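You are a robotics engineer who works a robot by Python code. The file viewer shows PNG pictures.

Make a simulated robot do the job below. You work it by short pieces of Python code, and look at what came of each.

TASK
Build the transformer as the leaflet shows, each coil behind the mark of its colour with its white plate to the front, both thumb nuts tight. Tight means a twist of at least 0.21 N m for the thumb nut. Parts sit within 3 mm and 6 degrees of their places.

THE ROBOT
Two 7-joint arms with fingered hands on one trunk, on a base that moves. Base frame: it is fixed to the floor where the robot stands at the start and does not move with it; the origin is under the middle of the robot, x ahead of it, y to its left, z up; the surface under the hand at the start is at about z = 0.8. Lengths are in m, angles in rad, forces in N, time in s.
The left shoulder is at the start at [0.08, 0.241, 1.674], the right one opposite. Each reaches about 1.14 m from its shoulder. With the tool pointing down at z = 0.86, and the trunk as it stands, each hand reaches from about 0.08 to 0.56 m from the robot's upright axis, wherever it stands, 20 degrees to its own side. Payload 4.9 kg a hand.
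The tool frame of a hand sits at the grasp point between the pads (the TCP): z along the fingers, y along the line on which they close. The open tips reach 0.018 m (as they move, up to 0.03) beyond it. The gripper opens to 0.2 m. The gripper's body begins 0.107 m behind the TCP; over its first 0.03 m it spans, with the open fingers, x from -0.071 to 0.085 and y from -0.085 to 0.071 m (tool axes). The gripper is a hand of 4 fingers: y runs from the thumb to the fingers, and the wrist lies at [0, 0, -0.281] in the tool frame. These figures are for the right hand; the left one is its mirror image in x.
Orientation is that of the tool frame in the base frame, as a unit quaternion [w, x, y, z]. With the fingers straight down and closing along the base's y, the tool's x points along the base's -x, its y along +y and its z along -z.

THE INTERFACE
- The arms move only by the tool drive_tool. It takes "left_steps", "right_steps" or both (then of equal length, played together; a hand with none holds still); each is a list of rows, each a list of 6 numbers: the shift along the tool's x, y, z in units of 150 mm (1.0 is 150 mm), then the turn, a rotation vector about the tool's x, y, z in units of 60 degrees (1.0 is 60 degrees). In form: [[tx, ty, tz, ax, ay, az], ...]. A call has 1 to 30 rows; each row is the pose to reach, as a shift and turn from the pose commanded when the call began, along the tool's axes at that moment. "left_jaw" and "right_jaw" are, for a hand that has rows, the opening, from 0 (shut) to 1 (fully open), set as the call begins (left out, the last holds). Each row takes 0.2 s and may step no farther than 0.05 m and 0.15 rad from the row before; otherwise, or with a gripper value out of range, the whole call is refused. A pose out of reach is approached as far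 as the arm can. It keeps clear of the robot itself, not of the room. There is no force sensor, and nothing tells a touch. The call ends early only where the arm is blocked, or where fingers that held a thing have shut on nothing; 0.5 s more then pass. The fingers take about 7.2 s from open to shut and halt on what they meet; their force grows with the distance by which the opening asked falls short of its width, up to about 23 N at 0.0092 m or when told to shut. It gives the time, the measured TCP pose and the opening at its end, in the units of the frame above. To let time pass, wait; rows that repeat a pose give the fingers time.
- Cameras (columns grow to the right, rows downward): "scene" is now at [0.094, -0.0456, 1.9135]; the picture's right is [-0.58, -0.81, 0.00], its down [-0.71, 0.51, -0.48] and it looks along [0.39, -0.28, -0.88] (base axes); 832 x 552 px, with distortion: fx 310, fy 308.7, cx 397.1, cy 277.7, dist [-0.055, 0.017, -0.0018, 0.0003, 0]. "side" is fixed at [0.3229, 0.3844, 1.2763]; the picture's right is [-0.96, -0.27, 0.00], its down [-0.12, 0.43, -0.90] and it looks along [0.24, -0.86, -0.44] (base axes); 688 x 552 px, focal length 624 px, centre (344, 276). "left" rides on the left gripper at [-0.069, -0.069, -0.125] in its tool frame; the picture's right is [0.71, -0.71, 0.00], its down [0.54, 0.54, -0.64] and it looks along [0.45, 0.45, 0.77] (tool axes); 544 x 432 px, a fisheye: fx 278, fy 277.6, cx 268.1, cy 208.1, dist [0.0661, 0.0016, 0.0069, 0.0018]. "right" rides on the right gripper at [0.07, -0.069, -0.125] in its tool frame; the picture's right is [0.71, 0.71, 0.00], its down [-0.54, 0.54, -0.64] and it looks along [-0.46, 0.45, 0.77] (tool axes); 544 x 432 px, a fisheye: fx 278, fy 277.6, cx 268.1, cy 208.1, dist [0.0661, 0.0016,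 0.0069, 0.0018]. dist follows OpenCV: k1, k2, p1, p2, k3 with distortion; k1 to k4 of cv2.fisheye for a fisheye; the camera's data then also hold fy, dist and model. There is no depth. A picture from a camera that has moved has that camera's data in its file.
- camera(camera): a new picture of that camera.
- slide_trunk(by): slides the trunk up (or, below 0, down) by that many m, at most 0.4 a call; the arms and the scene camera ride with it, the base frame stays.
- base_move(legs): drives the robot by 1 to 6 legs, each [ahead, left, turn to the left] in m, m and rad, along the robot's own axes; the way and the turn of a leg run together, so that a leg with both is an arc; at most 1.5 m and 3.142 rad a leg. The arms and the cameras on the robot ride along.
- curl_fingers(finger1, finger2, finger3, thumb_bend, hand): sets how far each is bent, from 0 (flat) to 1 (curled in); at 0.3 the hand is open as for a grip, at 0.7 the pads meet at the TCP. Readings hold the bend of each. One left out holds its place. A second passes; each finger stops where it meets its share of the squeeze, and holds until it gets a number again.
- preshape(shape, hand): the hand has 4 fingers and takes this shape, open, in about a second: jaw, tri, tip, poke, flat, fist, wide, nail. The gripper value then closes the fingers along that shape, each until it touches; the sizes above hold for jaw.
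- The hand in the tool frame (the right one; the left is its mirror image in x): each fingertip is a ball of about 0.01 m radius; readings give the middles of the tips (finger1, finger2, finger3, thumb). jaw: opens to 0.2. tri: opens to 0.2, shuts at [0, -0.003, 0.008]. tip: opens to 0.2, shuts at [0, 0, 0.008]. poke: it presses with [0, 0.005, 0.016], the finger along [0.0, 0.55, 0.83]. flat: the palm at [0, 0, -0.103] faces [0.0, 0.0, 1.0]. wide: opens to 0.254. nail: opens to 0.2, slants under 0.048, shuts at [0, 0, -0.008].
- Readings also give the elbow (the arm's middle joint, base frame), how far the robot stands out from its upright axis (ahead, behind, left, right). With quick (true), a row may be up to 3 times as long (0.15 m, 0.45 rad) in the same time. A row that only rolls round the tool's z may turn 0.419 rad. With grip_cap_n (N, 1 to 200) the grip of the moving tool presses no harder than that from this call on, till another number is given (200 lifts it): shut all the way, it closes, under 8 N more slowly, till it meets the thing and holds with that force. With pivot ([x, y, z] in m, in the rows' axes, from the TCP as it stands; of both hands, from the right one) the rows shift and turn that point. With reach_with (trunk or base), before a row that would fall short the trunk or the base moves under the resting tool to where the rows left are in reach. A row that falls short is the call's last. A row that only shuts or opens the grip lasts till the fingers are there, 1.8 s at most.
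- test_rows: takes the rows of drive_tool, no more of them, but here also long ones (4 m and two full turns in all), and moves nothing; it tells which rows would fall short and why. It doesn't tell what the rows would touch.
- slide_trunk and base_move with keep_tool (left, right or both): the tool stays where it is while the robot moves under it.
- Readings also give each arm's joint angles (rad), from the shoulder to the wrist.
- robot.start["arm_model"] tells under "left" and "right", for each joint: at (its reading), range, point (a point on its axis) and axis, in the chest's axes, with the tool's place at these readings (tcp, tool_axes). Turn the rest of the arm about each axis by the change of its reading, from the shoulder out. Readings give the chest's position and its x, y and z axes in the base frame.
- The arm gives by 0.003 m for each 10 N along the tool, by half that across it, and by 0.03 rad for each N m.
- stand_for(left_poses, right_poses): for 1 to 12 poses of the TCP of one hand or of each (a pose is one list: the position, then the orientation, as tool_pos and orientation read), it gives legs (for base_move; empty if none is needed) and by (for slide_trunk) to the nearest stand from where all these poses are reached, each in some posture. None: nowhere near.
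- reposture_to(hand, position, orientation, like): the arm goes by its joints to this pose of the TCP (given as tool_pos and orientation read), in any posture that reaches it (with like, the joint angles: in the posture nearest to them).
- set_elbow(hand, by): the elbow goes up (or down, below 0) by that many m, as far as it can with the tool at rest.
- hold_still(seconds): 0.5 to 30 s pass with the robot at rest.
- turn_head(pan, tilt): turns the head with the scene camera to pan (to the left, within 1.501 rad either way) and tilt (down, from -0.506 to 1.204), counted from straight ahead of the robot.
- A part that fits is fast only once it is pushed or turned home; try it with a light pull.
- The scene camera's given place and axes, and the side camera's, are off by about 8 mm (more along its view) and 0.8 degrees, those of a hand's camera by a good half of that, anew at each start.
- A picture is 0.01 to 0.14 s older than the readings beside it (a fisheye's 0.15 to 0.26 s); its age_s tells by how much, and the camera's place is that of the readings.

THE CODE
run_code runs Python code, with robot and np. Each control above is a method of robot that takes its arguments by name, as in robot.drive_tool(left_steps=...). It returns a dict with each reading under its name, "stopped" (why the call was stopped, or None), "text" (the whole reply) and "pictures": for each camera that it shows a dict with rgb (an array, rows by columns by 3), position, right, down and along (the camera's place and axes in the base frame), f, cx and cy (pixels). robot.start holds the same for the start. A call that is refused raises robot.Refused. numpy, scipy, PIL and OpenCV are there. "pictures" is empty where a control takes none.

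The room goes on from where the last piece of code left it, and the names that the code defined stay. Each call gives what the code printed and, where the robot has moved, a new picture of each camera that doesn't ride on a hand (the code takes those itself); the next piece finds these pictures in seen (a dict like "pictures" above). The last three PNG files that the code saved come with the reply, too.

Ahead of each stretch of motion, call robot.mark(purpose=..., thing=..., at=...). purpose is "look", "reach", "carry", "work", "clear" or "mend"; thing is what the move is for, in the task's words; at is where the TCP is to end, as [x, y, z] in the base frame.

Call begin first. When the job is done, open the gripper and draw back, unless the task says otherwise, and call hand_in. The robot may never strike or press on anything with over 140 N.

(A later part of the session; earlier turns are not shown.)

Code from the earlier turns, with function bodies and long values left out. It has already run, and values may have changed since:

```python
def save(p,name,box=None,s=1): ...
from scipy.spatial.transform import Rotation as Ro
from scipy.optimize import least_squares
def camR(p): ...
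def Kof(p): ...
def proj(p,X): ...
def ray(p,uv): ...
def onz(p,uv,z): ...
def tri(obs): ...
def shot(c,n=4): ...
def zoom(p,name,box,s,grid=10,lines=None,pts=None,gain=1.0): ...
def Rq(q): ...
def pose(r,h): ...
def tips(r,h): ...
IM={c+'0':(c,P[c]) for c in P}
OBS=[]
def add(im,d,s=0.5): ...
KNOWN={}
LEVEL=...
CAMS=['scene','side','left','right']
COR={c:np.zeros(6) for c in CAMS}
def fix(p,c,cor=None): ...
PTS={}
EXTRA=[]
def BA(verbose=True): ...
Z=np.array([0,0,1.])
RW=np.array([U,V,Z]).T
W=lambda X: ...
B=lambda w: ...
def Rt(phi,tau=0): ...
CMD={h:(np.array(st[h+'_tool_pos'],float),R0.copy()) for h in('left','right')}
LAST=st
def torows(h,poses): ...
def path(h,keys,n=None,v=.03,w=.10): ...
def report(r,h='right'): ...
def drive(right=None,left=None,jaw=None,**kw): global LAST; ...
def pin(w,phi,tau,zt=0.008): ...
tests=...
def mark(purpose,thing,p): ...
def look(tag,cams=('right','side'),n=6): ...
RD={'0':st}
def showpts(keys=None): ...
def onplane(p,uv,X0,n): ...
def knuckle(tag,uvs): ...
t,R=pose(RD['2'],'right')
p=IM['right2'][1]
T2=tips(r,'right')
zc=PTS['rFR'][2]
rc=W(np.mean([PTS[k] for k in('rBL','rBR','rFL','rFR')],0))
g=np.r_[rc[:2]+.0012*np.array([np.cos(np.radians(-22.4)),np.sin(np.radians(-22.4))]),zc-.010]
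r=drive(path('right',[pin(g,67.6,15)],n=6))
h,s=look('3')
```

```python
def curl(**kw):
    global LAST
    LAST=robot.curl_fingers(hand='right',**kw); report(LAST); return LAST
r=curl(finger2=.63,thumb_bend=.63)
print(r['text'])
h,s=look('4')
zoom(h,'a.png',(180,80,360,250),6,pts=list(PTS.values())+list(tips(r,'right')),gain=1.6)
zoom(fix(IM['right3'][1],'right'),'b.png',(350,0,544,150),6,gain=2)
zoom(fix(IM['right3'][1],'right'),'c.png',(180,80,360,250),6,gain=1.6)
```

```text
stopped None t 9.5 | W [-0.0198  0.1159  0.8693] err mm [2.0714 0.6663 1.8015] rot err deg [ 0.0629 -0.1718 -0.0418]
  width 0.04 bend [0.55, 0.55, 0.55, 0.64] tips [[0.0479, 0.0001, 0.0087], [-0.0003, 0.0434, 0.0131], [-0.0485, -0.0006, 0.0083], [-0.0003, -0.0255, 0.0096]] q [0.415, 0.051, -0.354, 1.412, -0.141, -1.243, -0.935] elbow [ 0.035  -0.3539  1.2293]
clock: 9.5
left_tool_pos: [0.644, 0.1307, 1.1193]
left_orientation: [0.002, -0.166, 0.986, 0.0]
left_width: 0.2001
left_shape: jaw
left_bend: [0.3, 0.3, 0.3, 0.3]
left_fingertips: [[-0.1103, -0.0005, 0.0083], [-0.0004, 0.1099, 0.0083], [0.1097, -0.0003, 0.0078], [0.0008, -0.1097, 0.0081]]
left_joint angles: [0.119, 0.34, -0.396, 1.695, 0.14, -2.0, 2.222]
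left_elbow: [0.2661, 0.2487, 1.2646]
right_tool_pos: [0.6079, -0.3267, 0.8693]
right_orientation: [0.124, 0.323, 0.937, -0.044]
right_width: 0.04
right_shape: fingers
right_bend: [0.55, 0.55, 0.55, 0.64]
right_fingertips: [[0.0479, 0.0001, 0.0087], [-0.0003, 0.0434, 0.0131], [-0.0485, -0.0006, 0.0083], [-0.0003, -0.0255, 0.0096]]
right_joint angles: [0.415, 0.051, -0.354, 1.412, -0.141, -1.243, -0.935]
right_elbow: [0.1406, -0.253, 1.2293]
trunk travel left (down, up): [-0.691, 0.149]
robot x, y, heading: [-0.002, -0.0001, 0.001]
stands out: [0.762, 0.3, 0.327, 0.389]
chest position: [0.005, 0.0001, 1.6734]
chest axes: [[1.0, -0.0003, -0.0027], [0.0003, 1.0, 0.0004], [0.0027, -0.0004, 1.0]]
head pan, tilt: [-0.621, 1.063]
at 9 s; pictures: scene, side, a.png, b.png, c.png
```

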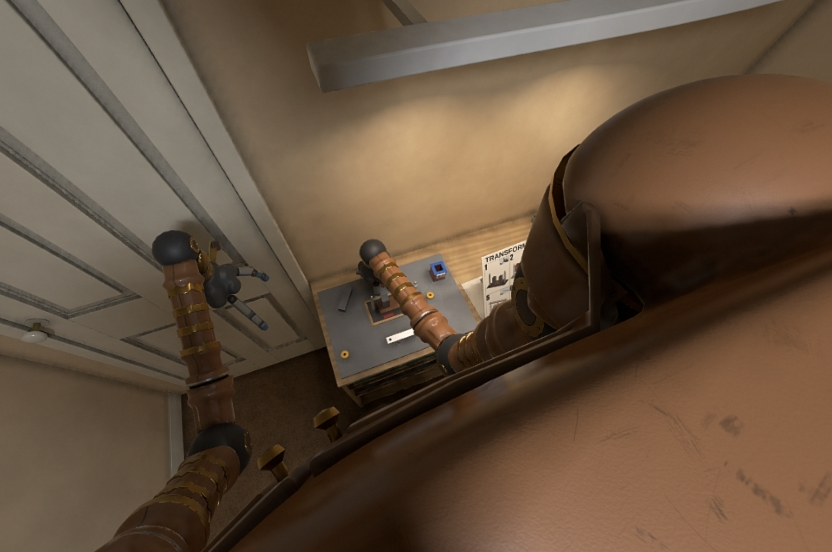

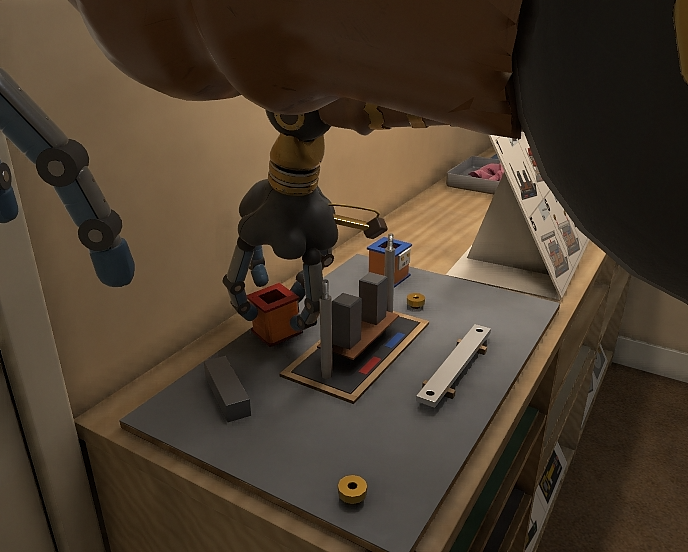

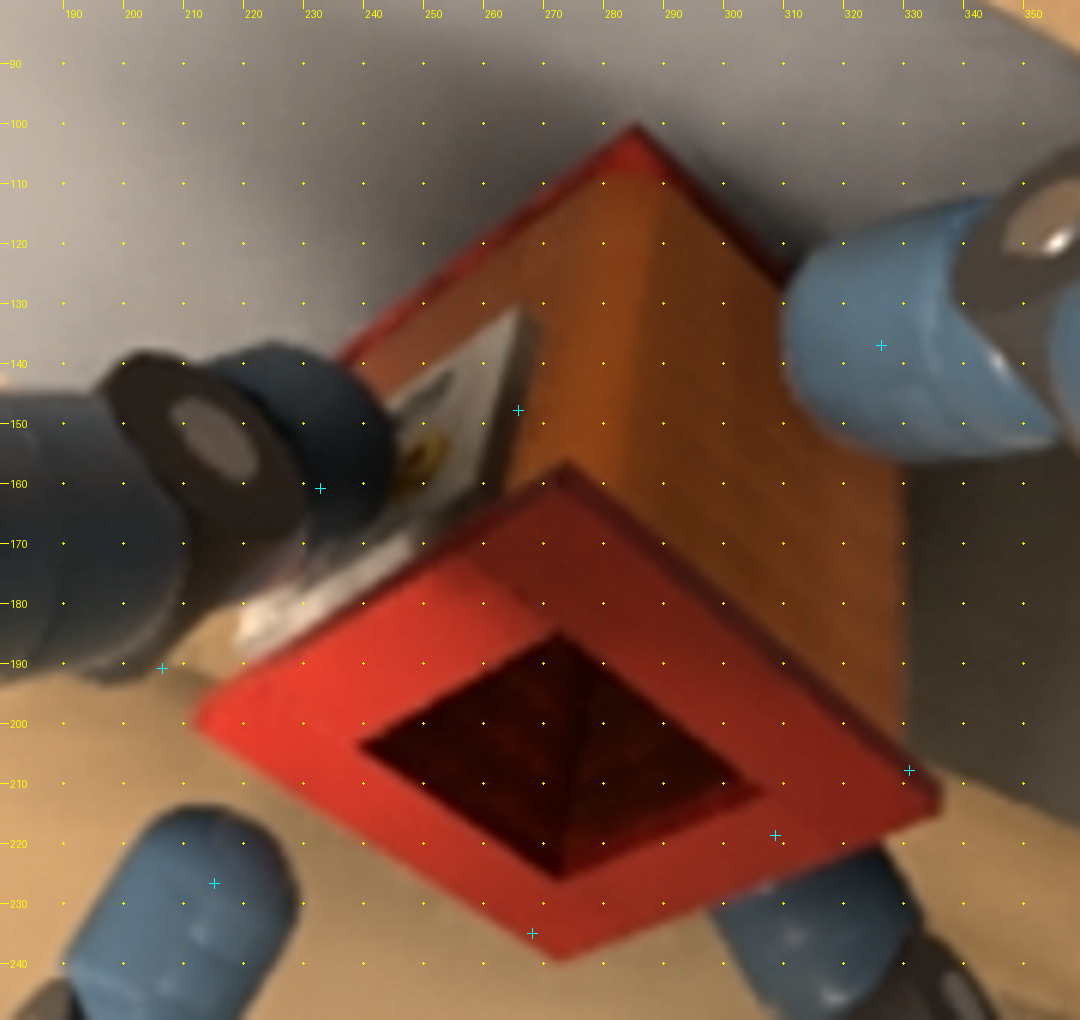

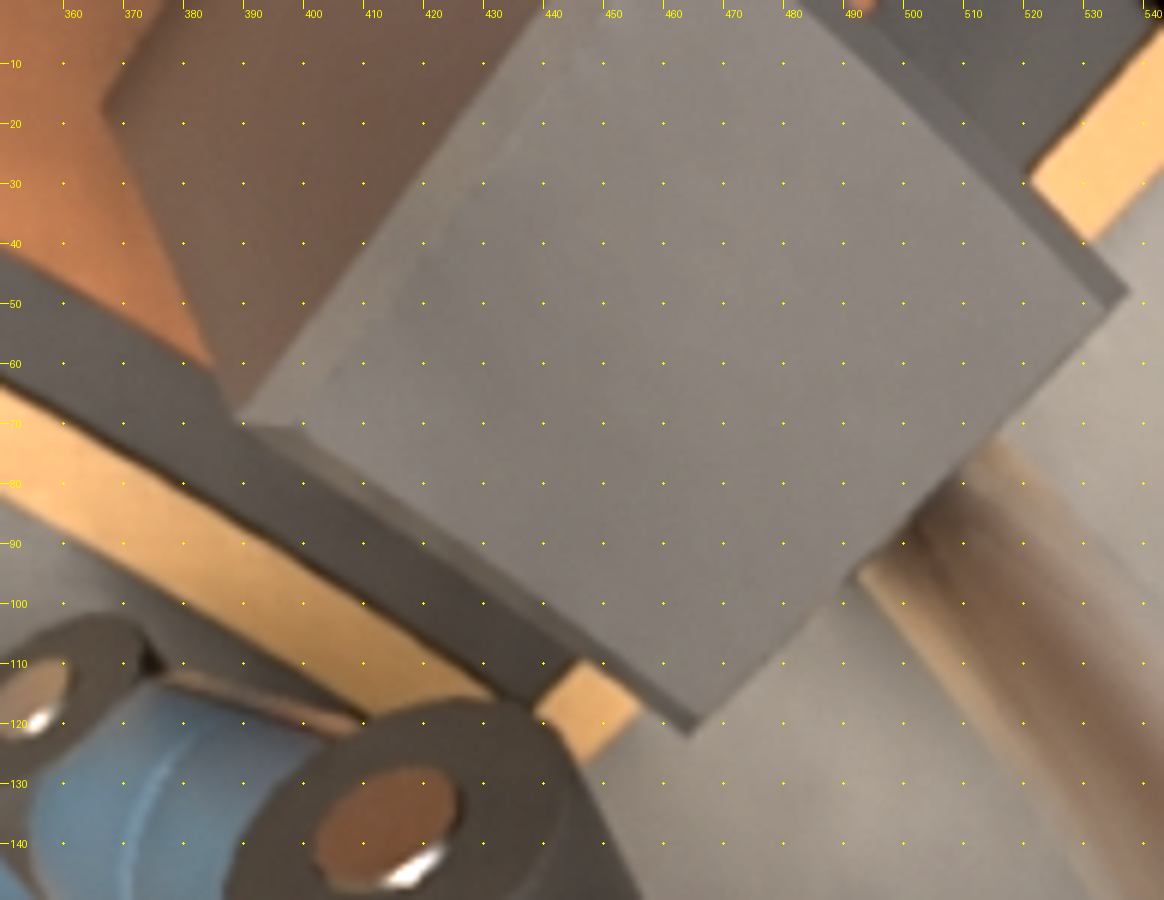

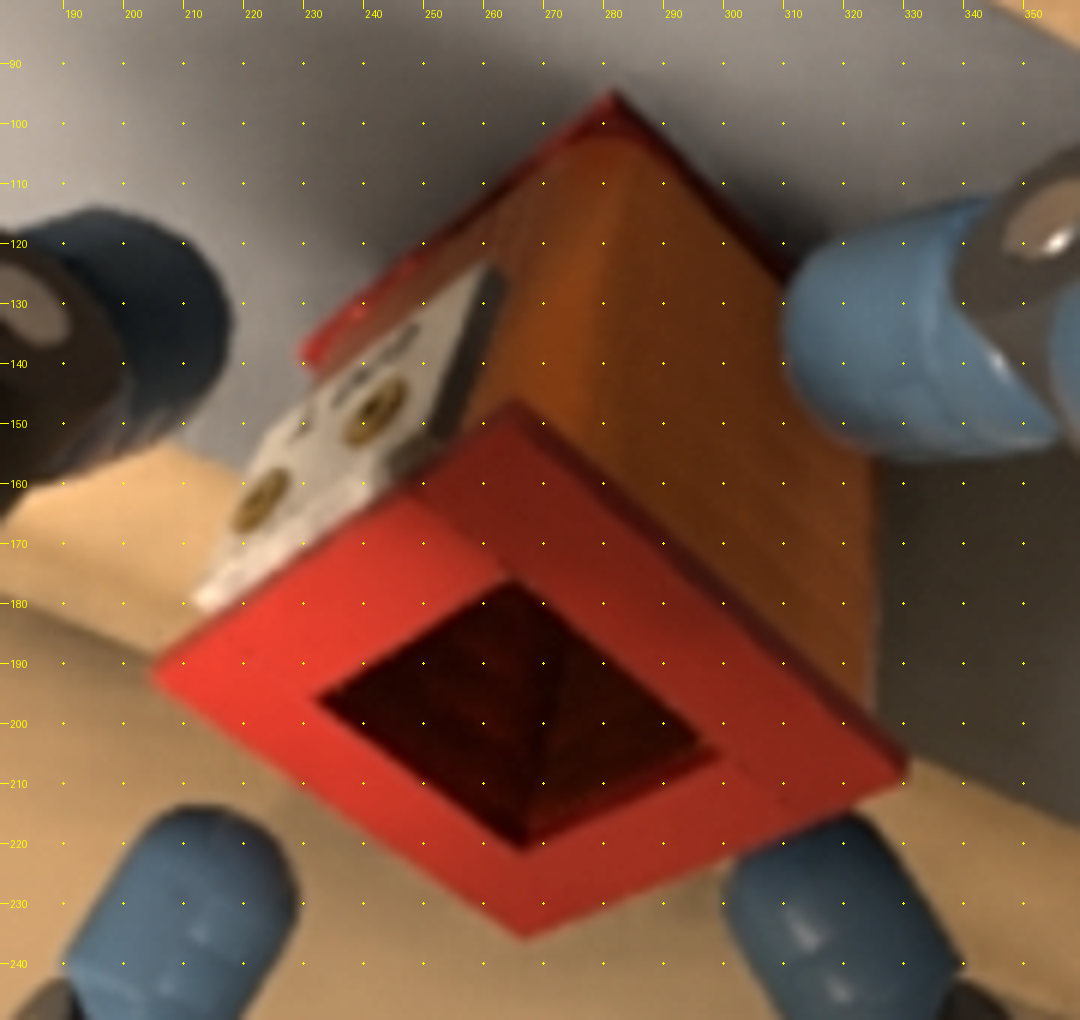

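```python
h,s=look('5')
print(robot.camera(camera='right')['text'])
for k in '345': print(W(IM['right'+k][1]['position']))
zoom(h,'a.png',(180,80,360,260),6,pts=list(tips(r,'right')),gain=1.6)
zoom(s,'b.png',(215,250,335,355),9,pts=list(tips(r,'right')),gain=2)
zoom(fix(IM['side3'][1],'side'),'c.png',(215,250,335,355),9,pts=list(tips(RD['3'],'right')),gain=2)
```

```text
taken
[ 0.0047 -0.0028  0.9718]
[ 0.006  -0.0041  0.9734]
[ 0.006  -0.0041  0.9734]
at 9 s; pictures: a.png, b.png, c.png
```

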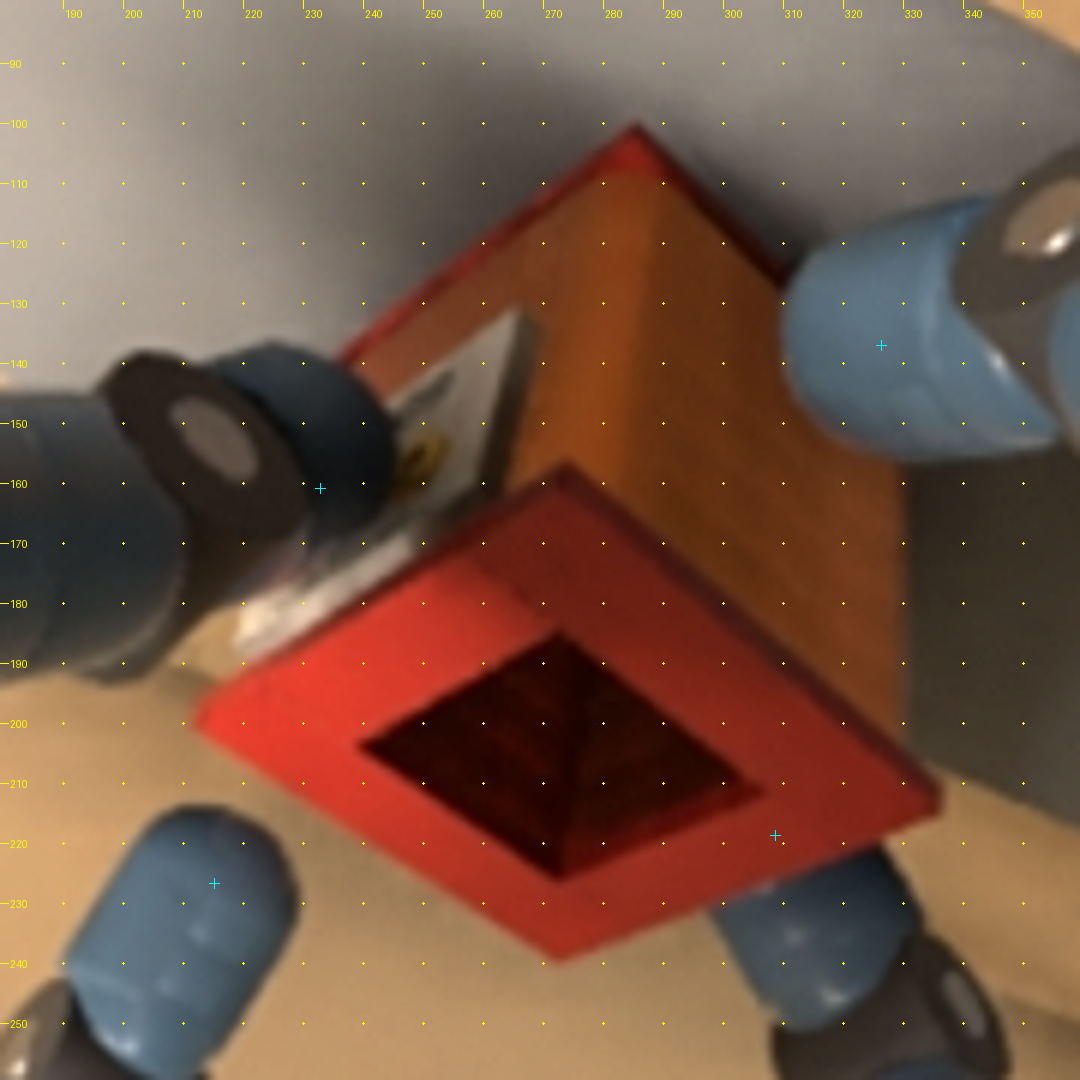

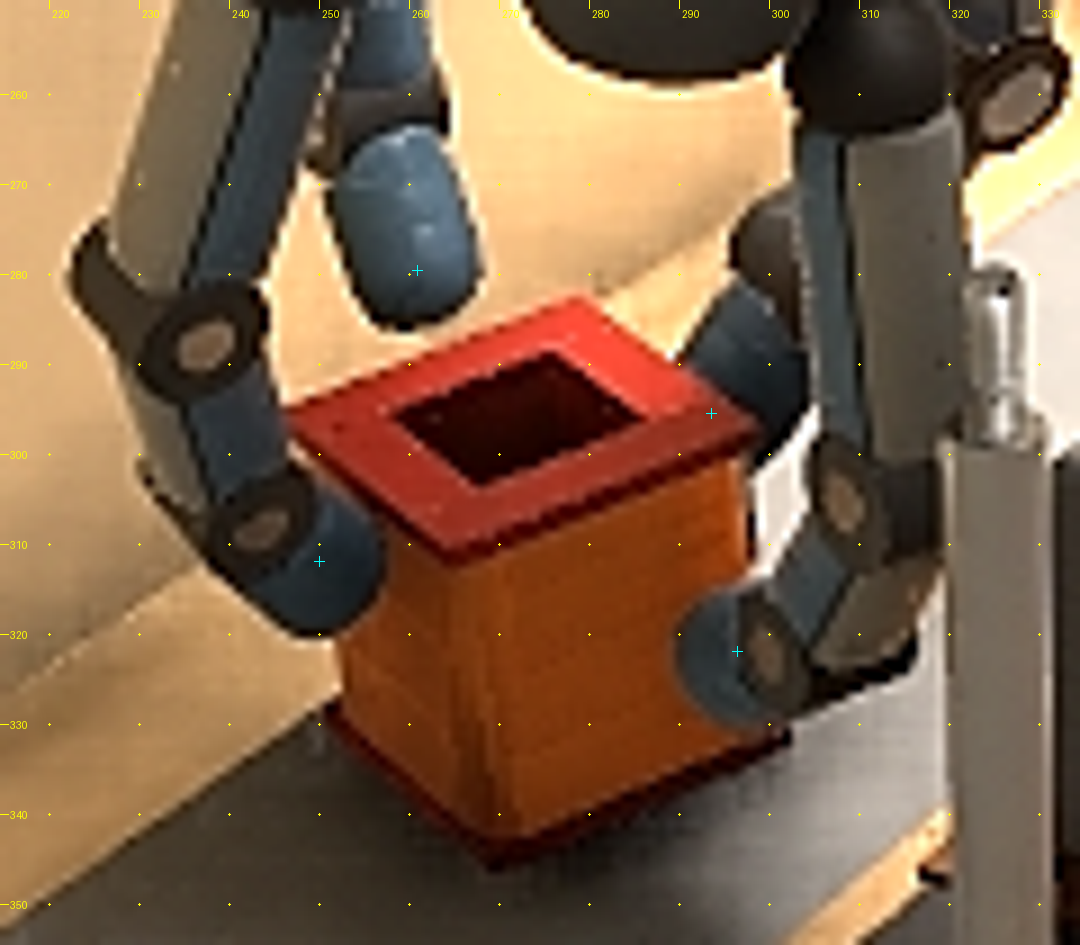

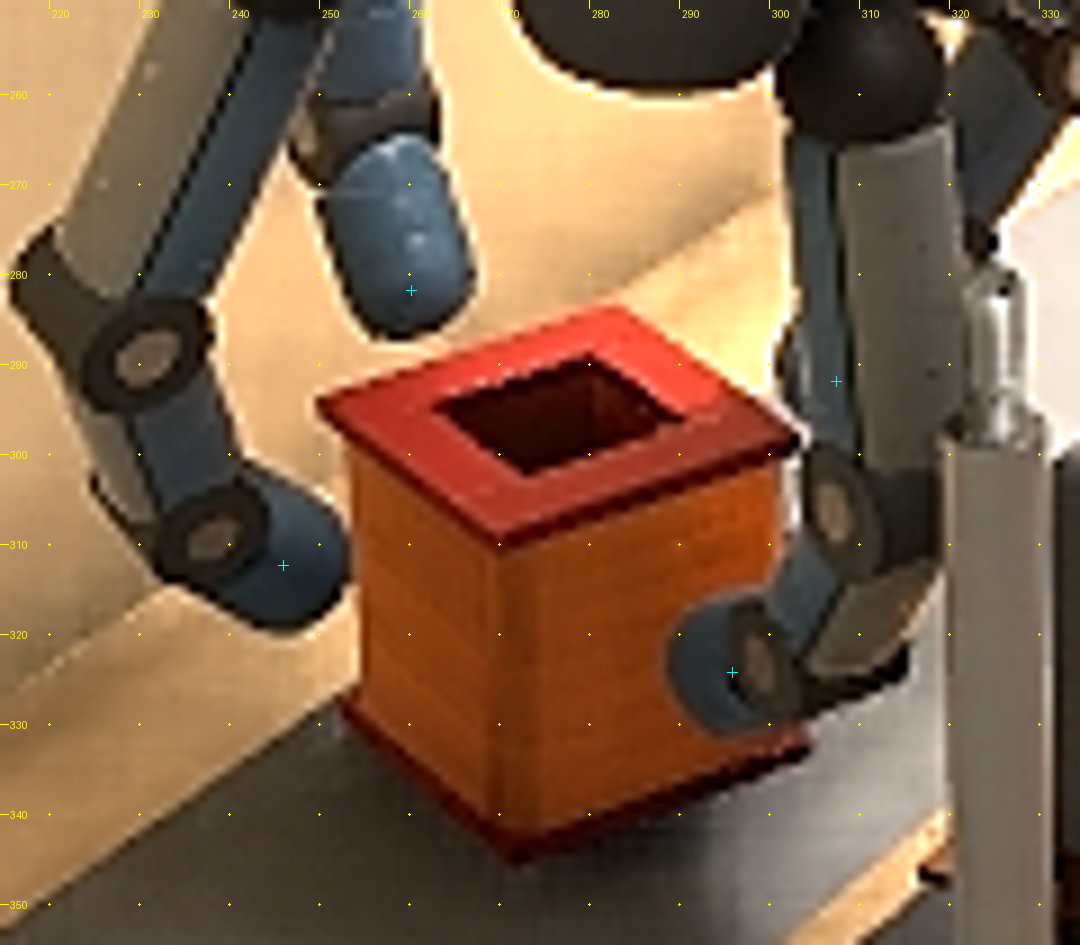

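```python
mark('carry','red coil',tests['redplace'])
r=drive(path('right',[pin([g[0],g[1]+.002,.93],67.6,15),pin([g[0]-.005,g[1]-.02,1.0],60,15)],n=10))
h,s=look('6')
zoom(h,'a.png',(180,80,360,260),6,pts=list(tips(r,'right')),gain=1.6)
zoom(s,'b.png',(215,150,335,265),9,pts=list(tips(r,'right')),gain=2)
zoom(h,'c.png',(0,0,544,432),2.5,grid=50,pts=list(PTS.values()),gain=1.2)
```

```text
stopped None t 12.0 | W [-0.0275  0.0947  1.008 ] err mm [-0.3458 -0.7021  0.2726] rot err deg [-0.1235  0.1093 -0.2154]
  width 0.0383 bend [0.55, 0.54, 0.55, 0.63] tips [[0.0479, 0.0001, 0.0087], [0.0002, 0.0464, 0.0141], [-0.0485, -0.0006, 0.0083], [0.0001, -0.0228, 0.006]] q [0.389, 0.007, -0.346, 1.796, -0.175, -1.607, -0.84] elbow [ 0.0333 -0.3708  1.2239]
at 12 s; pictures: scene, side, a.png, b.png, c.png
```

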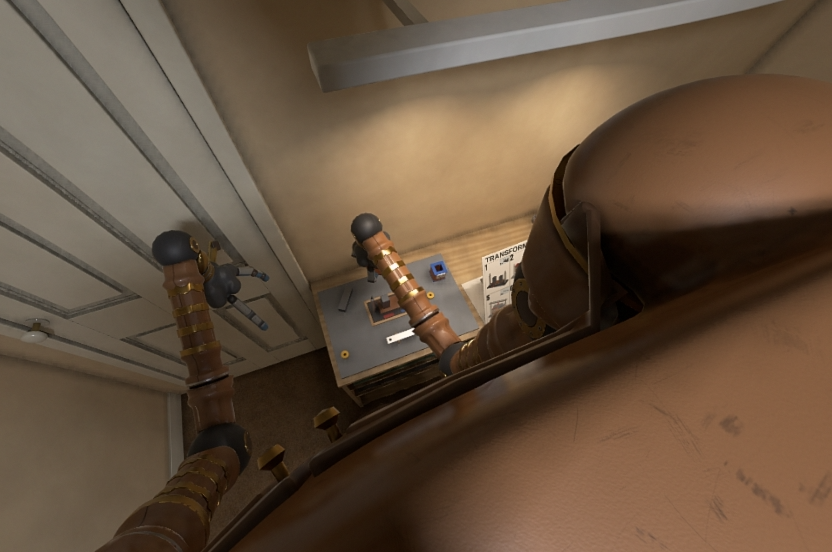

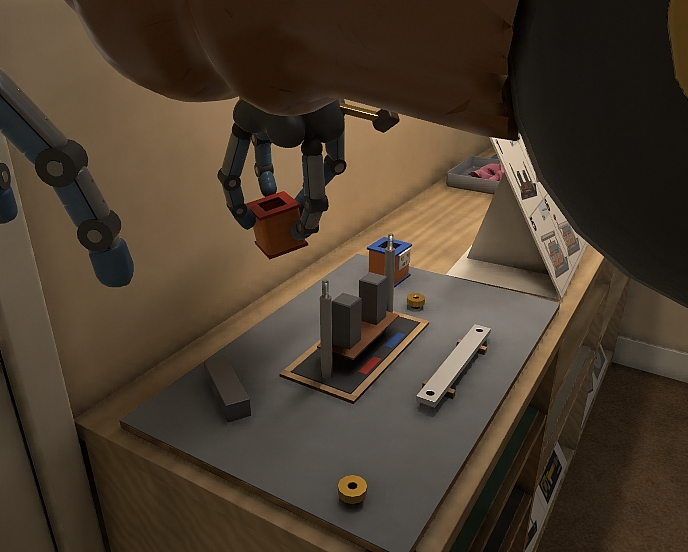

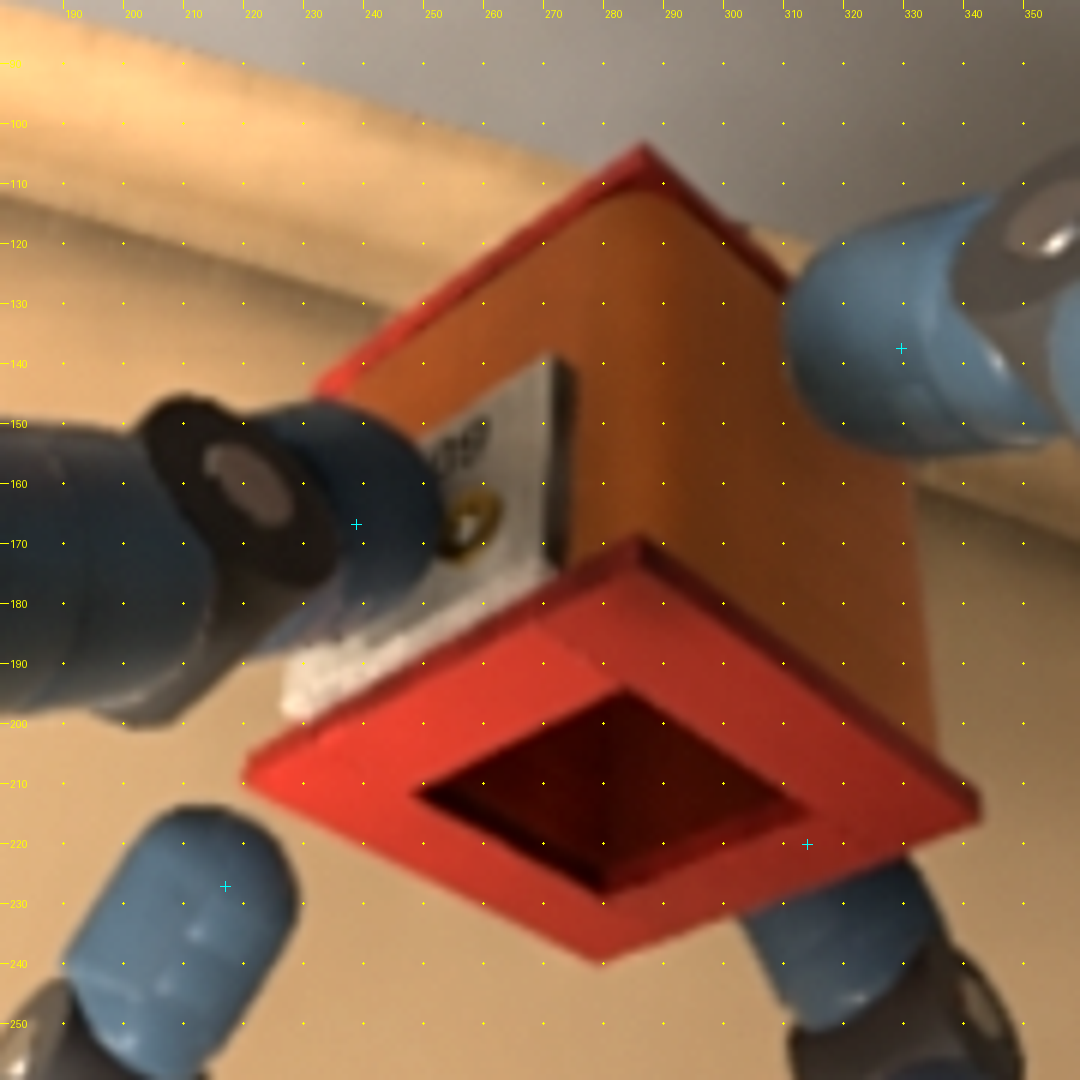

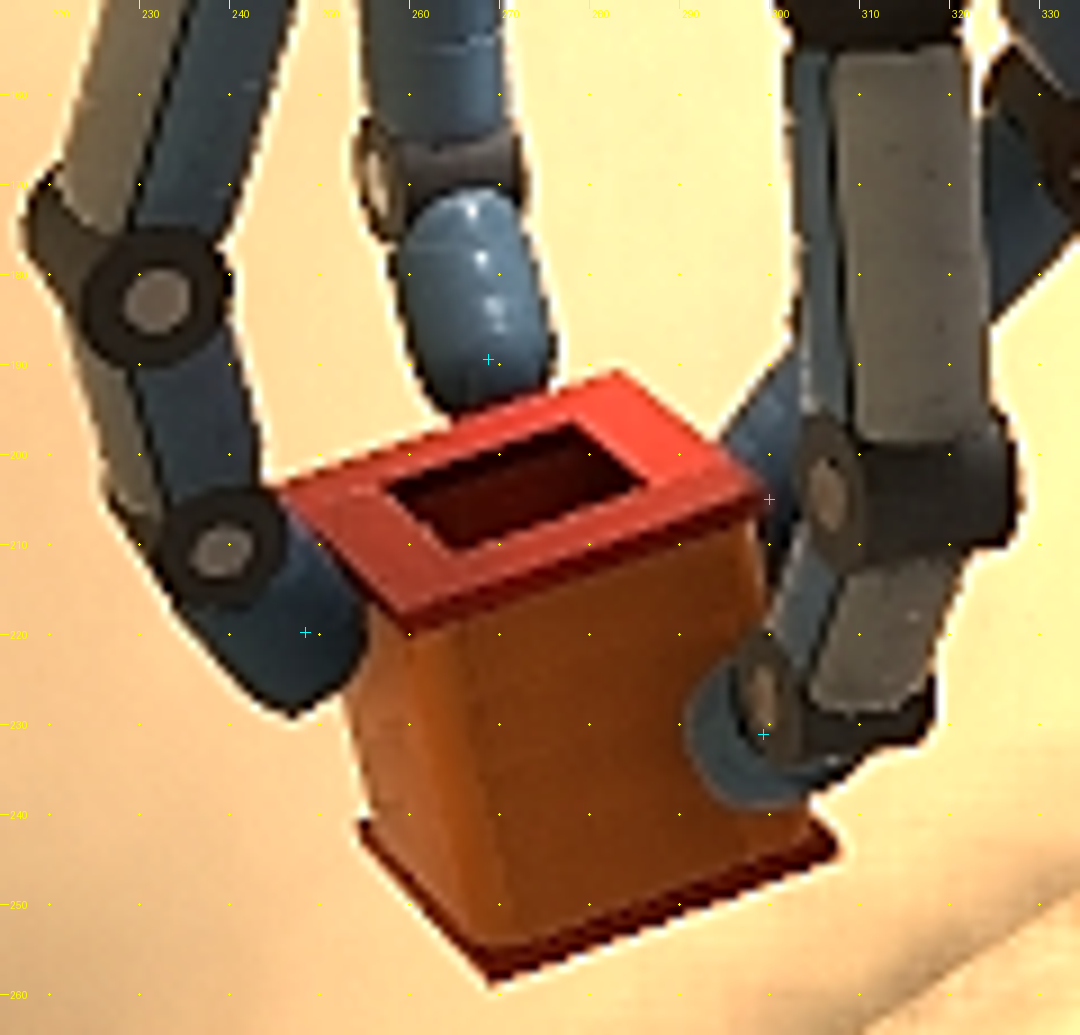

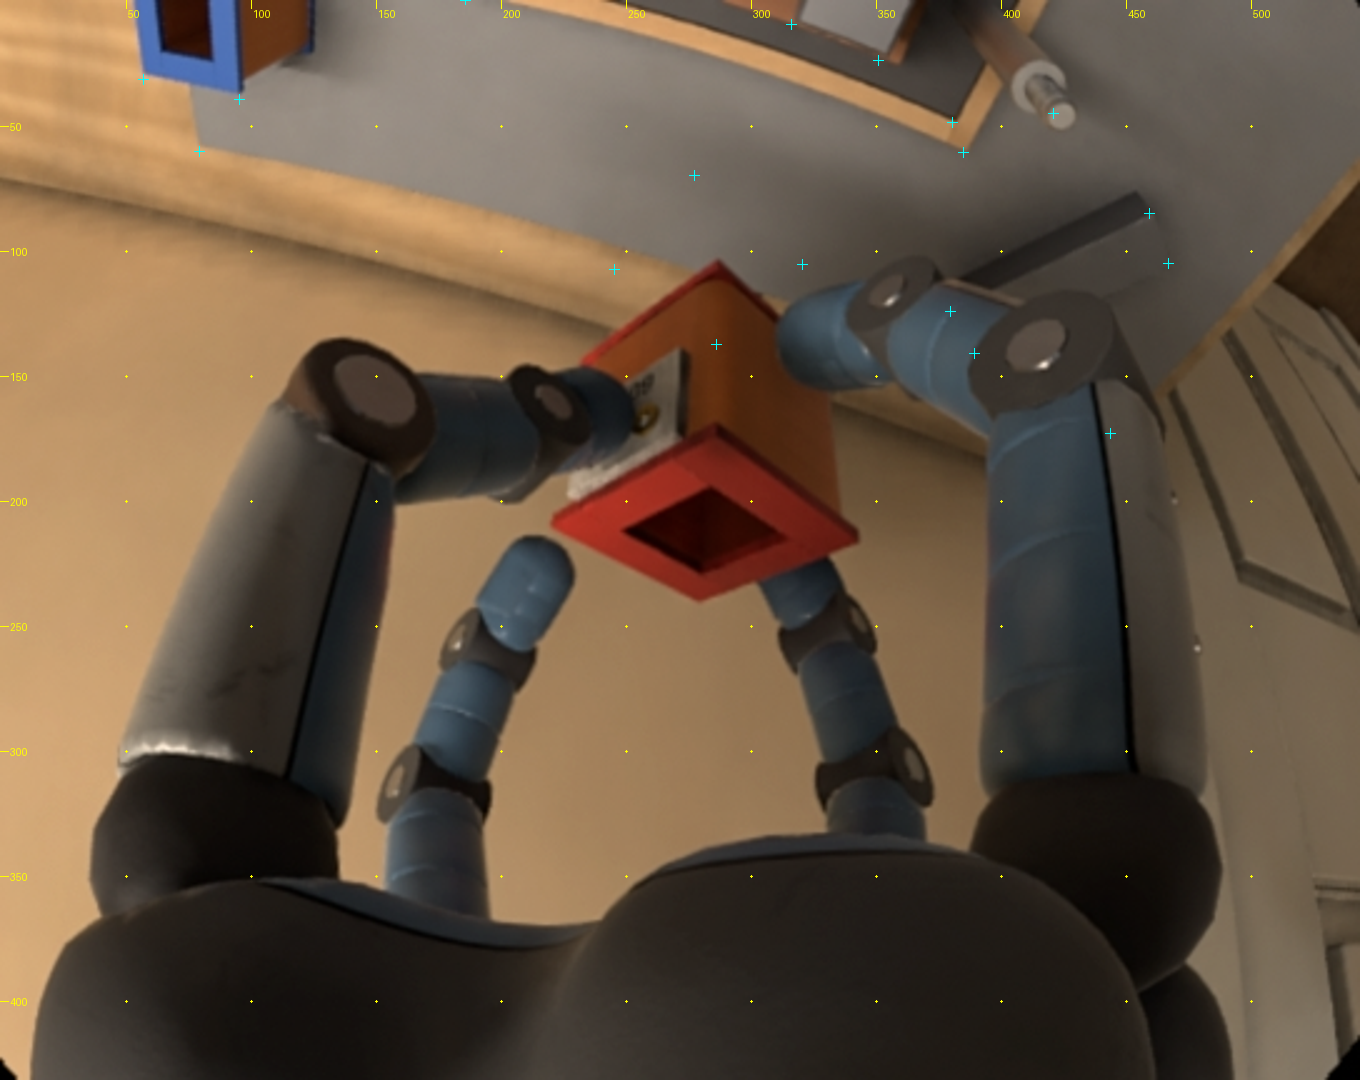

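```python
zoom(h,'a.png',(280,0,480,120),6,gain=1.8)
zoom(h,'b.png',(40,0,140,70),8,gain=1.5)
```

```text
at 12 s; pictures: a.png, b.png
```

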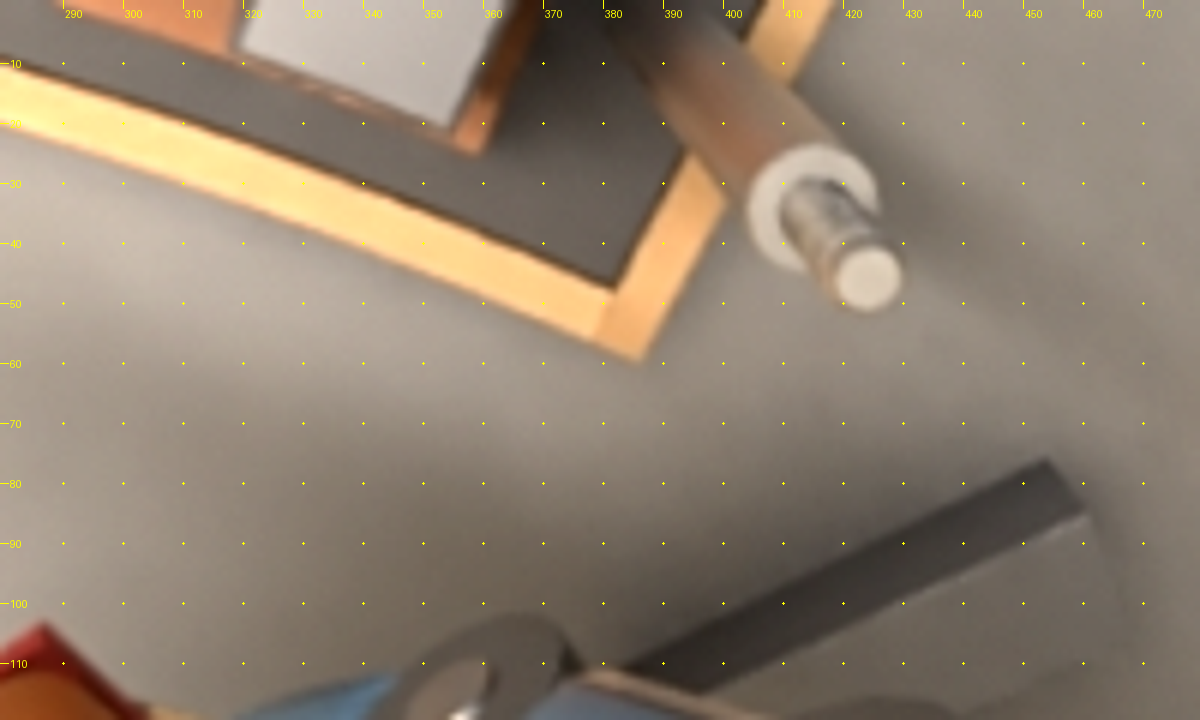

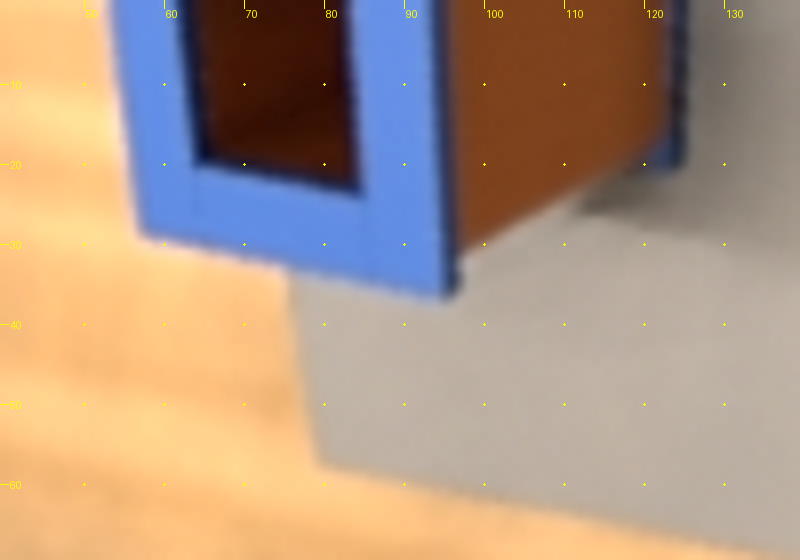

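```python
import inspect
add('right6',dict(oBL=(386,60),iBL=(382,48),pL=(424,45.6),y2=(460.5,85),bBL=(94.7,37),bBR=(56.7,29),mBR=(79.3,57.7),t1BR=(319,7.3),t1BL=(354.3,20.8),sL=(415,34.2)))
add('right2',dict(t1BR=(363,24),t1BL=(414.5,56.5),t1FL=(453.5,6.5),sL=(517.5,108)),.7)
add('right3',dict(t1BR=(398.5,70.5),t1BL=(465.7,119.3),t1FL=(534.3,51.3),rFR=(265,149.7),rBR=(204.3,192.5),rBL=(267,236.5),rFL=(331,209.5)),.6)
add('side0',dict(sL=(325.2,297.3),sR=(389.6,249.5))); add('left0',dict(sL=(373.3,61.3),sR=(487.5,15.9))); add('right1',dict(sR=(374.6,68.2)))
LEVEL+= [['t1BR','t1BL','t1FL','t1FR','t2BR','t2BL','t2FL','t2FR'],['sL','sR']]
JIT=np.array([.0006]*3+[.0015]*3); JJ={}
def BA(verbose=False):
    names=sorted({o[1] for o in OBS if o[1] not in KNOWN})
    for n in names:
        if n not in PTS:
            ob=[(fix(IM[o[0]][1],IM[o[0]][0]),o[2]) for o in OBS if o[1]==n]
            PTS[n]=tri(ob)[0] if len(ob)>1 else onz(ob[0][0],ob[0][1],0.88)[0]
    ims=sorted({o[0] for o in OBS})
    jit=[i for i in ims if IM[i][0]!='side']
    x0=np.concatenate([COR[c] for c in CAMS]+[PTS[n] for n in names]+[JJ.get(i,np.zeros(6)) for i in jit])
    by={i:[o for o in OBS if o[0]==i] for i in ims}
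    n0=24+3*len(names)
    def f(x,det=False):
        cor={c:x[6*i:6*i+6] for i,c in enumerate(CAMS)}
        X=dict(KNOWN); X.update({n:x[24+3*i:27+3*i] for i,n in enumerate(names)})
        r=[];D={}
        for im in ims:
            c,p=IM[im]; d=cor[c]
            if im in jit:
                j=x[n0+6*jit.index(im):][:6]; d=d+j; r.append(j/JIT)
            q=fix(p,c,d)
            e=proj(q,[X[o[1]] for o in by[im]])-np.array([o[2] for o in by[im]])
            if det: D[im]={o[1]:np.round(v,1) for o,v in zip(by[im],e)}
            r.append((e/np.array([o[3] for o in by[im]])[:,None]).ravel())
        for c in CAMS:
            k=1 if c in('scene','side') else .6
            r.append(cor[c]/(k*np.array([.005,.005,.008,.009,.009,.009])))
        for L in LEVEL:
            z=np.array([X[n][2] for n in L if n in X]); r.append((z-z.mean())/.0001)
        for g in EXTRA: r.append(np.atleast_1d(g(X)))
        return D if det else np.concatenate(r)
    s=least_squares(f,x0,loss='soft_l1',f_scale=2,x_scale=.01,max_nfev=60)
    x=s.x
    for i,c in enumerate(CAMS): COR[c]=x[6*i:6*i+6]
    for i,n in enumerate(names): PTS[n]=x[24+3*i:27+3*i]
    for i,n in enumerate(jit): JJ[n]=x[n0+6*i:][:6]
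    for im,d in f(x,True).items():
        print(im,'rms %.2f'%np.sqrt(np.mean([v@v for v in d.values()])),{k:v.tolist() for k,v in d.items() if np.abs(v).max()>1.0},1e3*JJ.get(im,np.zeros(1)))
    print(COR['right'],COR['side'])
def cam(im): return fix(IM[im][1],IM[im][0],COR[IM[im][0]]+JJ.get(im,0))
BA(); showpts()
print('hole3',W(onz(cam('right3'),[(265,175.5),(232,196),(266.5,222),(299.5,205)],PTS['rFR'][2])),W(onz(cam('right3'),[(282,94)],PTS['mBL'][2])))
# coil frame: x right, y back, z up, origin bottom centre (plate to the front)
a_,b_,H_=.027,.0145,.0575
COIL={}
for n,(sx,sy) in dict(FL=(-1,-1),FR=(1,-1),BR=(1,1),BL=(-1,1)).items():
    COIL['t'+n]=np.array([sx*a_,sy*a_,H_]);COIL['h'+n]=np.array([sx*b_,sy*b_,H_]);COIL['b'+n]=np.array([sx*a_,sy*a_,0])
def fitobj(M,obs,x0):
    def f(x):
        R=RW@Ro.from_euler('xyz',x[3:]).as_matrix(); t=B(x[:3])
        return np.concatenate([((proj(cam(im),[R@M[k]+t for k in d])-np.array(list(d.values())))*w).ravel() for im,d,w in obs])
    s=least_squares(f,np.r_[x0[:3],np.radians(x0[3:])],x_scale=.01); x=s.x
    print('obj W',x[:3],'deg',np.degrees(x[3:]),'res',np.round(s.fun,1))
    return B(x[:3]),RW@Ro.from_euler('xyz',x[3:]).as_matrix()
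# nominal camera mount in the tool frame
mp=[];mR=[]
for k in RD:
    if 'right'+k in IM:
        t,R=pose(RD[k],'right'); p=IM['right'+k][1]; mp.append(R.T@(p['position']-t)); mR.append(R.T@camR(p))
MP=np.mean(mp,0); MR=Ro.from_matrix(mR).mean().as_matrix(); print(MP,np.std(mp,0))
def toolfrom(im):
    p=fix(IM[im][1],'right',JJ.get(im,np.zeros(6))); R=camR(p)@MR.T; return p['position']-R@MP,R
def rel(tool,obj): return tool[1].T@(obj[0]-tool[0]),tool[1].T@obj[1]
o6=dict(tFL=(286.3,172.3),tFR=(219.5,210),tBR=(279.3,240.7),tBL=(343.7,216.3),hFL=(283.7,193.5),hFR=(248,211.7),hBR=(280.3,229.7),hBL=(315,215),bFL=(286.8,102.8))
s6=dict(tBL=(259.5,218),tFL=(299.7,203.7),tFR=(283,190.3),hBL=(265.3,211.3),hFL=(286.7,203.3),hFR=(278,196.3),hBR=(256.5,203.5),bBL=(269.3,259.3),bFL=(307.7,244.8),bBR=(254.5,243))
ob=fitobj(COIL,[('right6',o6,1)],np.array([-.03,.1,.95,0,0,60]))
ob=fitobj(COIL,[('right6',o6,1),('side6',s6,.5)],np.array([-.03,.1,.95,0,0,60]))
G=rel(toolfrom('right6'),ob); print(G)
```

```text
left0 rms 0.36 {} [ 0.1342 -0.083   0.0599 -0.4697  0.5027  0.298 ]
right0 rms 0.55 {'pR': [0.6, 1.6]} [ 0.3772  0.1424 -0.0201 -0.0936  0.7115  0.0742]
right1 rms 0.35 {} [-0.1419 -0.0003 -0.1174 -0.1929 -1.0631  0.8056]
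right2 rms 0.54 {} [ 0.3653  0.2777 -0.5802  0.8098  0.5689  1.1249]
right3 rms 0.33 {} [-0.1581 -0.5621  0.353   0.2695 -0.4021  0.1406]
right6 rms 0.35 {} [-0.3843  0.1054  0.299  -1.5159  0.4945 -2.7544]
scene0 rms 0.28 {} [-0.0215  0.0143 -0.0494 -0.1098  0.0749  0.2049]
side0 rms 0.54 {'t1_3': [0.2, 1.5]} [0.]
[ 0.0012  0.0002 -0.002  -0.0108  0.0048  0.0002] [ 0.0014  0.0013  0.0084 -0.0002  0.0076  0.0011]
bBL [0.1853 0.0926 0.8703]; bBR [0.2385 0.0894 0.8703]; bFL [0.1822 0.0394 0.8703]; bFR [0.2357 0.0369 0.8703]; c1BL [-0.049   0.0133  0.9034]; c1BR [-0.0232  0.0124  0.9034]; c1FL [-0.0494 -0.0139  0.9034]; c1FR [-0.021  -0.0142  0.9034]; c2BL [0.0201 0.0128 0.9034]; c2BR [0.0462 0.0129 0.9034]; c2FL [ 0.0203 -0.0142  0.9034]; c2FR [ 0.047  -0.0142  0.9034]; hL [-0.0641 -0.131   0.8302]; hR [ 0.0996 -0.1315  0.8302]; iBL [-0.0993  0.0425  0.8182]; iFL [-0.0992 -0.0449  0.8182]; iFR [ 0.0964 -0.0457  0.8182]; mBL [-0.2701  0.1588  0.8124]; mBR [0.2669 0.1566 0.8124]; mFL [-0.2714 -0.2003  0.8124]; nutA [-0.2343 -0.1261  0.8289]; nutB [ 0.1441 -0.0156  0.8289]; oBL [-0.1094  0.0524  0.8182]; oBR [0.1064 0.0526 0.8182]; oFL [-0.1088 -0.0548  0.8182]; oFR [ 0.1058 -0.0546  0.8182]; pL [-0.0835 -0.0008  0.9493]; pR [ 0.0813 -0.0011  0.9493]; rBL [-0.0376  0.1525  0.8703]; rBR [0.0123 0.1313 0.8703]; rFL [-0.0578  0.1027  0.8703]; rFR [-0.0083  0.0817  0.8703]; y1 [-0.21    0.0499  0.8367]; y2 [-0.1874  0.0352  0.8367]; y3 [-0.1344  0.1164  0.8367]; y4 [-0.1568  0.132   0.8367]; iBR [0.0963 0.0422 0.8182]; sL [-0.0832 -0.0011  0.928 ]; sR [ 0.0803 -0.0013  0.928 ]; t1BL [-0.0486  0.0116  0.9041]; t1BR [-0.0237  0.0115  0.9041]; t1FL [-0.0488 -0.0135  0.9041]; 
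hole3 [[-0.0149  0.0982  0.8703]
 [-0.0039  0.1247  0.8703]
 [-0.0309  0.1365  0.8703]
 [-0.0408  0.1094  0.8703]] [[-0.0085  0.0825  0.8124]]
[ 0.0696 -0.07   -0.1257] [0.0006 0.0006 0.001 ]
obj W [-0.0307  0.0997  0.9536] deg [-9.3932 -1.2814 57.9367] res [-0.3  0.2 -0.1  0.1 -0.3  0.2  0.1 -0.   0.2 -0.1  0.1 -0.1 -0.1 -0.4  0.5 -0.1  0.1  0.2]
obj W [-0.0307  0.0998  0.9535] deg [-9.4542 -1.2573 57.9466] res [-0.3  0.3 -0.   0.2 -0.3  0.2 -0.  -0.1  0.2  0.   0.1 -0.1 -0.1 -0.4  0.5 -0.1  0.   0.3 -0.  -0.   0.4  0.2  0.4  0.1  0.1 -0.   0.3  0.3  0.2
  0.1  0.3  0.  -0.2  0.1  0.3  0.2 -0.2  0.1]
(array([0.0123, 0.0062, 0.0531]), array([[-0.9708,  0.0051, -0.24  ],
       [-0.0354,  0.9858,  0.1643],
       [ 0.2374,  0.168 , -0.9568]]))
at 12 s; pictures: none, as the robot has not moved
```

```python
def toolfor(G,w,eul=(0,0,0)):
    Rob=RW@Ro.from_euler('xyz',eul,degrees=True).as_matrix(); R=Rob@G[1].T; return B(w)-R@G[0],R
def fpts(r):
    rs=[.01,.025,.048,.082,.11]
    j2=[np.interp(r,rs,[.055,.066,.078,.0905,.091]),np.interp(r,rs,[-.052,-.053,-.055,-.0616,-.062])]
    j3=[np.interp(r,rs,[.032,.046,.066,.091,.104]),np.interp(r,rs,[-.012,-.013,-.015,-.02,-.023])]
    K=np.array([[.05,-.12],j2,j3,[r,.008]]); rad=[.013,.012,.0105,.01]
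    return np.concatenate([np.linspace(K[i],K[i+1],8) for i in range(3)]),np.concatenate([np.linspace(rad[i],rad[i+1],8) for i in range(3)])
def dbox(X,lo,hi): return np.linalg.norm(np.maximum(np.maximum(np.array(lo)-X,X-np.array(hi)),0),axis=1)
def dcyl(X,c,rad,top): return np.hypot(np.maximum(np.linalg.norm(X[:,:2]-c,axis=1)-rad,0),np.maximum(X[:,2]-top,0))
C0=np.array([-.0011,-.001])
OBST={'postL':lambda X:np.minimum(dcyl(X,C0+[-.0825,0],.007,.928),dcyl(X,C0+[-.0825,0],.004,.9493)),'postR':lambda X:np.minimum(dcyl(X,C0+[.0825,0],.007,.928),dcyl(X,C0+[.0825,0],.004,.9493)),
 'leg1':lambda X:dbox(X,[-.0496,-.0145,.8],[-.0226,.0125,.904]),'leg2':lambda X:dbox(X,[.0204,-.0145,.8],[.0474,.0125,.904]),'mat':lambda X:X[:,2]-.8124,'wall':lambda X:.218-X[:,1]}
FD=np.array([[1,0,0],[0,1,0],[-1,0,0],[0,-1,0.]])
def clear(tp,i,r):
    q,rad=fpts(r); X=W((q[:,:1]*FD[i]+q[:,1:]*Z)@tp[1].T+tp[0])
    d={k:round(1e3*float((f(X)-rad).min()),1) for k,f in OBST.items()}
    return {k:v for k,v in d.items() if v<30}
tp=toolfor(G,[-.0362,-.001,.8435]); print(W(tp[0]),RW.T@tp[1])
for r_ in(.06,.07,.08,.085,.09,.095,.1,.11): print(r_,'f1',clear(tp,0,r_),'f3',clear(tp,2,r_))
print('shelf',[W(onz(cam('side0'),[(349,348.5),(376,324.2)],z)) for z in (.843,.845)], W(onz(cam('right3'),[(366,17.5)],.844)))
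```

```text
[-0.0366 -0.0161  0.8962] [[-0.9708 -0.0354  0.2374]
 [ 0.0051  0.9858  0.168 ]
 [-0.24    0.1643 -0.9568]]
0.06 f1 {'postL': -0.6} f3 {'leg2': -9.4}
0.07 f1 {'postL': 6.3} f3 {'postR': 29.3, 'leg2': -8.5}
0.08 f1 {'postL': 14.7} f3 {'postR': 23.2, 'leg2': -6.2}
0.085 f1 {'postL': 19.2} f3 {'postR': 19.5, 'leg2': -5.0}
0.09 f1 {'postL': 23.7} f3 {'postR': 15.1, 'leg2': -1.9}
0.095 f1 {'postL': 28.3} f3 {'postR': 10.8, 'leg2': 2.5}
0.1 f1 {} f3 {'postR': 6.8, 'leg2': 7.2}
0.11 f1 {} f3 {'postR': 0.1, 'leg2': 17.0}
shelf [array([[-0.0491, -0.0135,  0.843 ],
       [ 0.021 , -0.0142,  0.843 ]]), array([[-0.0518, -0.015 ,  0.845 ],
       [ 0.018 , -0.0158,  0.845 ]])] [[-0.0221  0.0131  0.844 ]]
at 12 s; pictures: none, as the robot has not moved
```

```python
r=curl(finger1=.40,finger3=.34)
tt=np.array(r['right_fingertips'])
if abs(tt[1,1]-tt[3,1]-.069)<.004:
    r=drive(path('right',[toolfor(G,[-.034,.03,.957],(-2,0,14)),toolfor(G,[-.0362,-.001,.94]),toolfor(G,[-.0362,-.001,.911])],n=18))
h,s=look('7')
zoom(h,'a.png',(170,40,370,260),5,pts=list(tips(r,'right')),gain=1.6)
zoom(s,'b.png',(290,200,410,335),8,pts=list(tips(r,'right')),gain=2)
zoom(h,'c.png',(0,0,544,432),2.5,grid=50,pts=list(PTS.values()),gain=1.2)
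```

```text
stopped None t 13.3 | W [-0.0278  0.0948  1.0081] err mm [-0.6885 -0.5902  0.3726] rot err deg [-0.0275  0.082  -0.0607]
  width 0.0735 bend [0.4, 0.61, 0.36, 0.63] tips [[0.0843, -0.0005, 0.0079], [0.0004, 0.0309, 0.0101], [-0.0936, 0.0003, 0.0082], [-0.0006, -0.0277, 0.0089]] q [0.389, 0.007, -0.346, 1.796, -0.176, -1.604, -0.841] elbow [ 0.0333 -0.3708  1.2239]
at 13 s; pictures: scene, side, a.png, b.png, c.png
```

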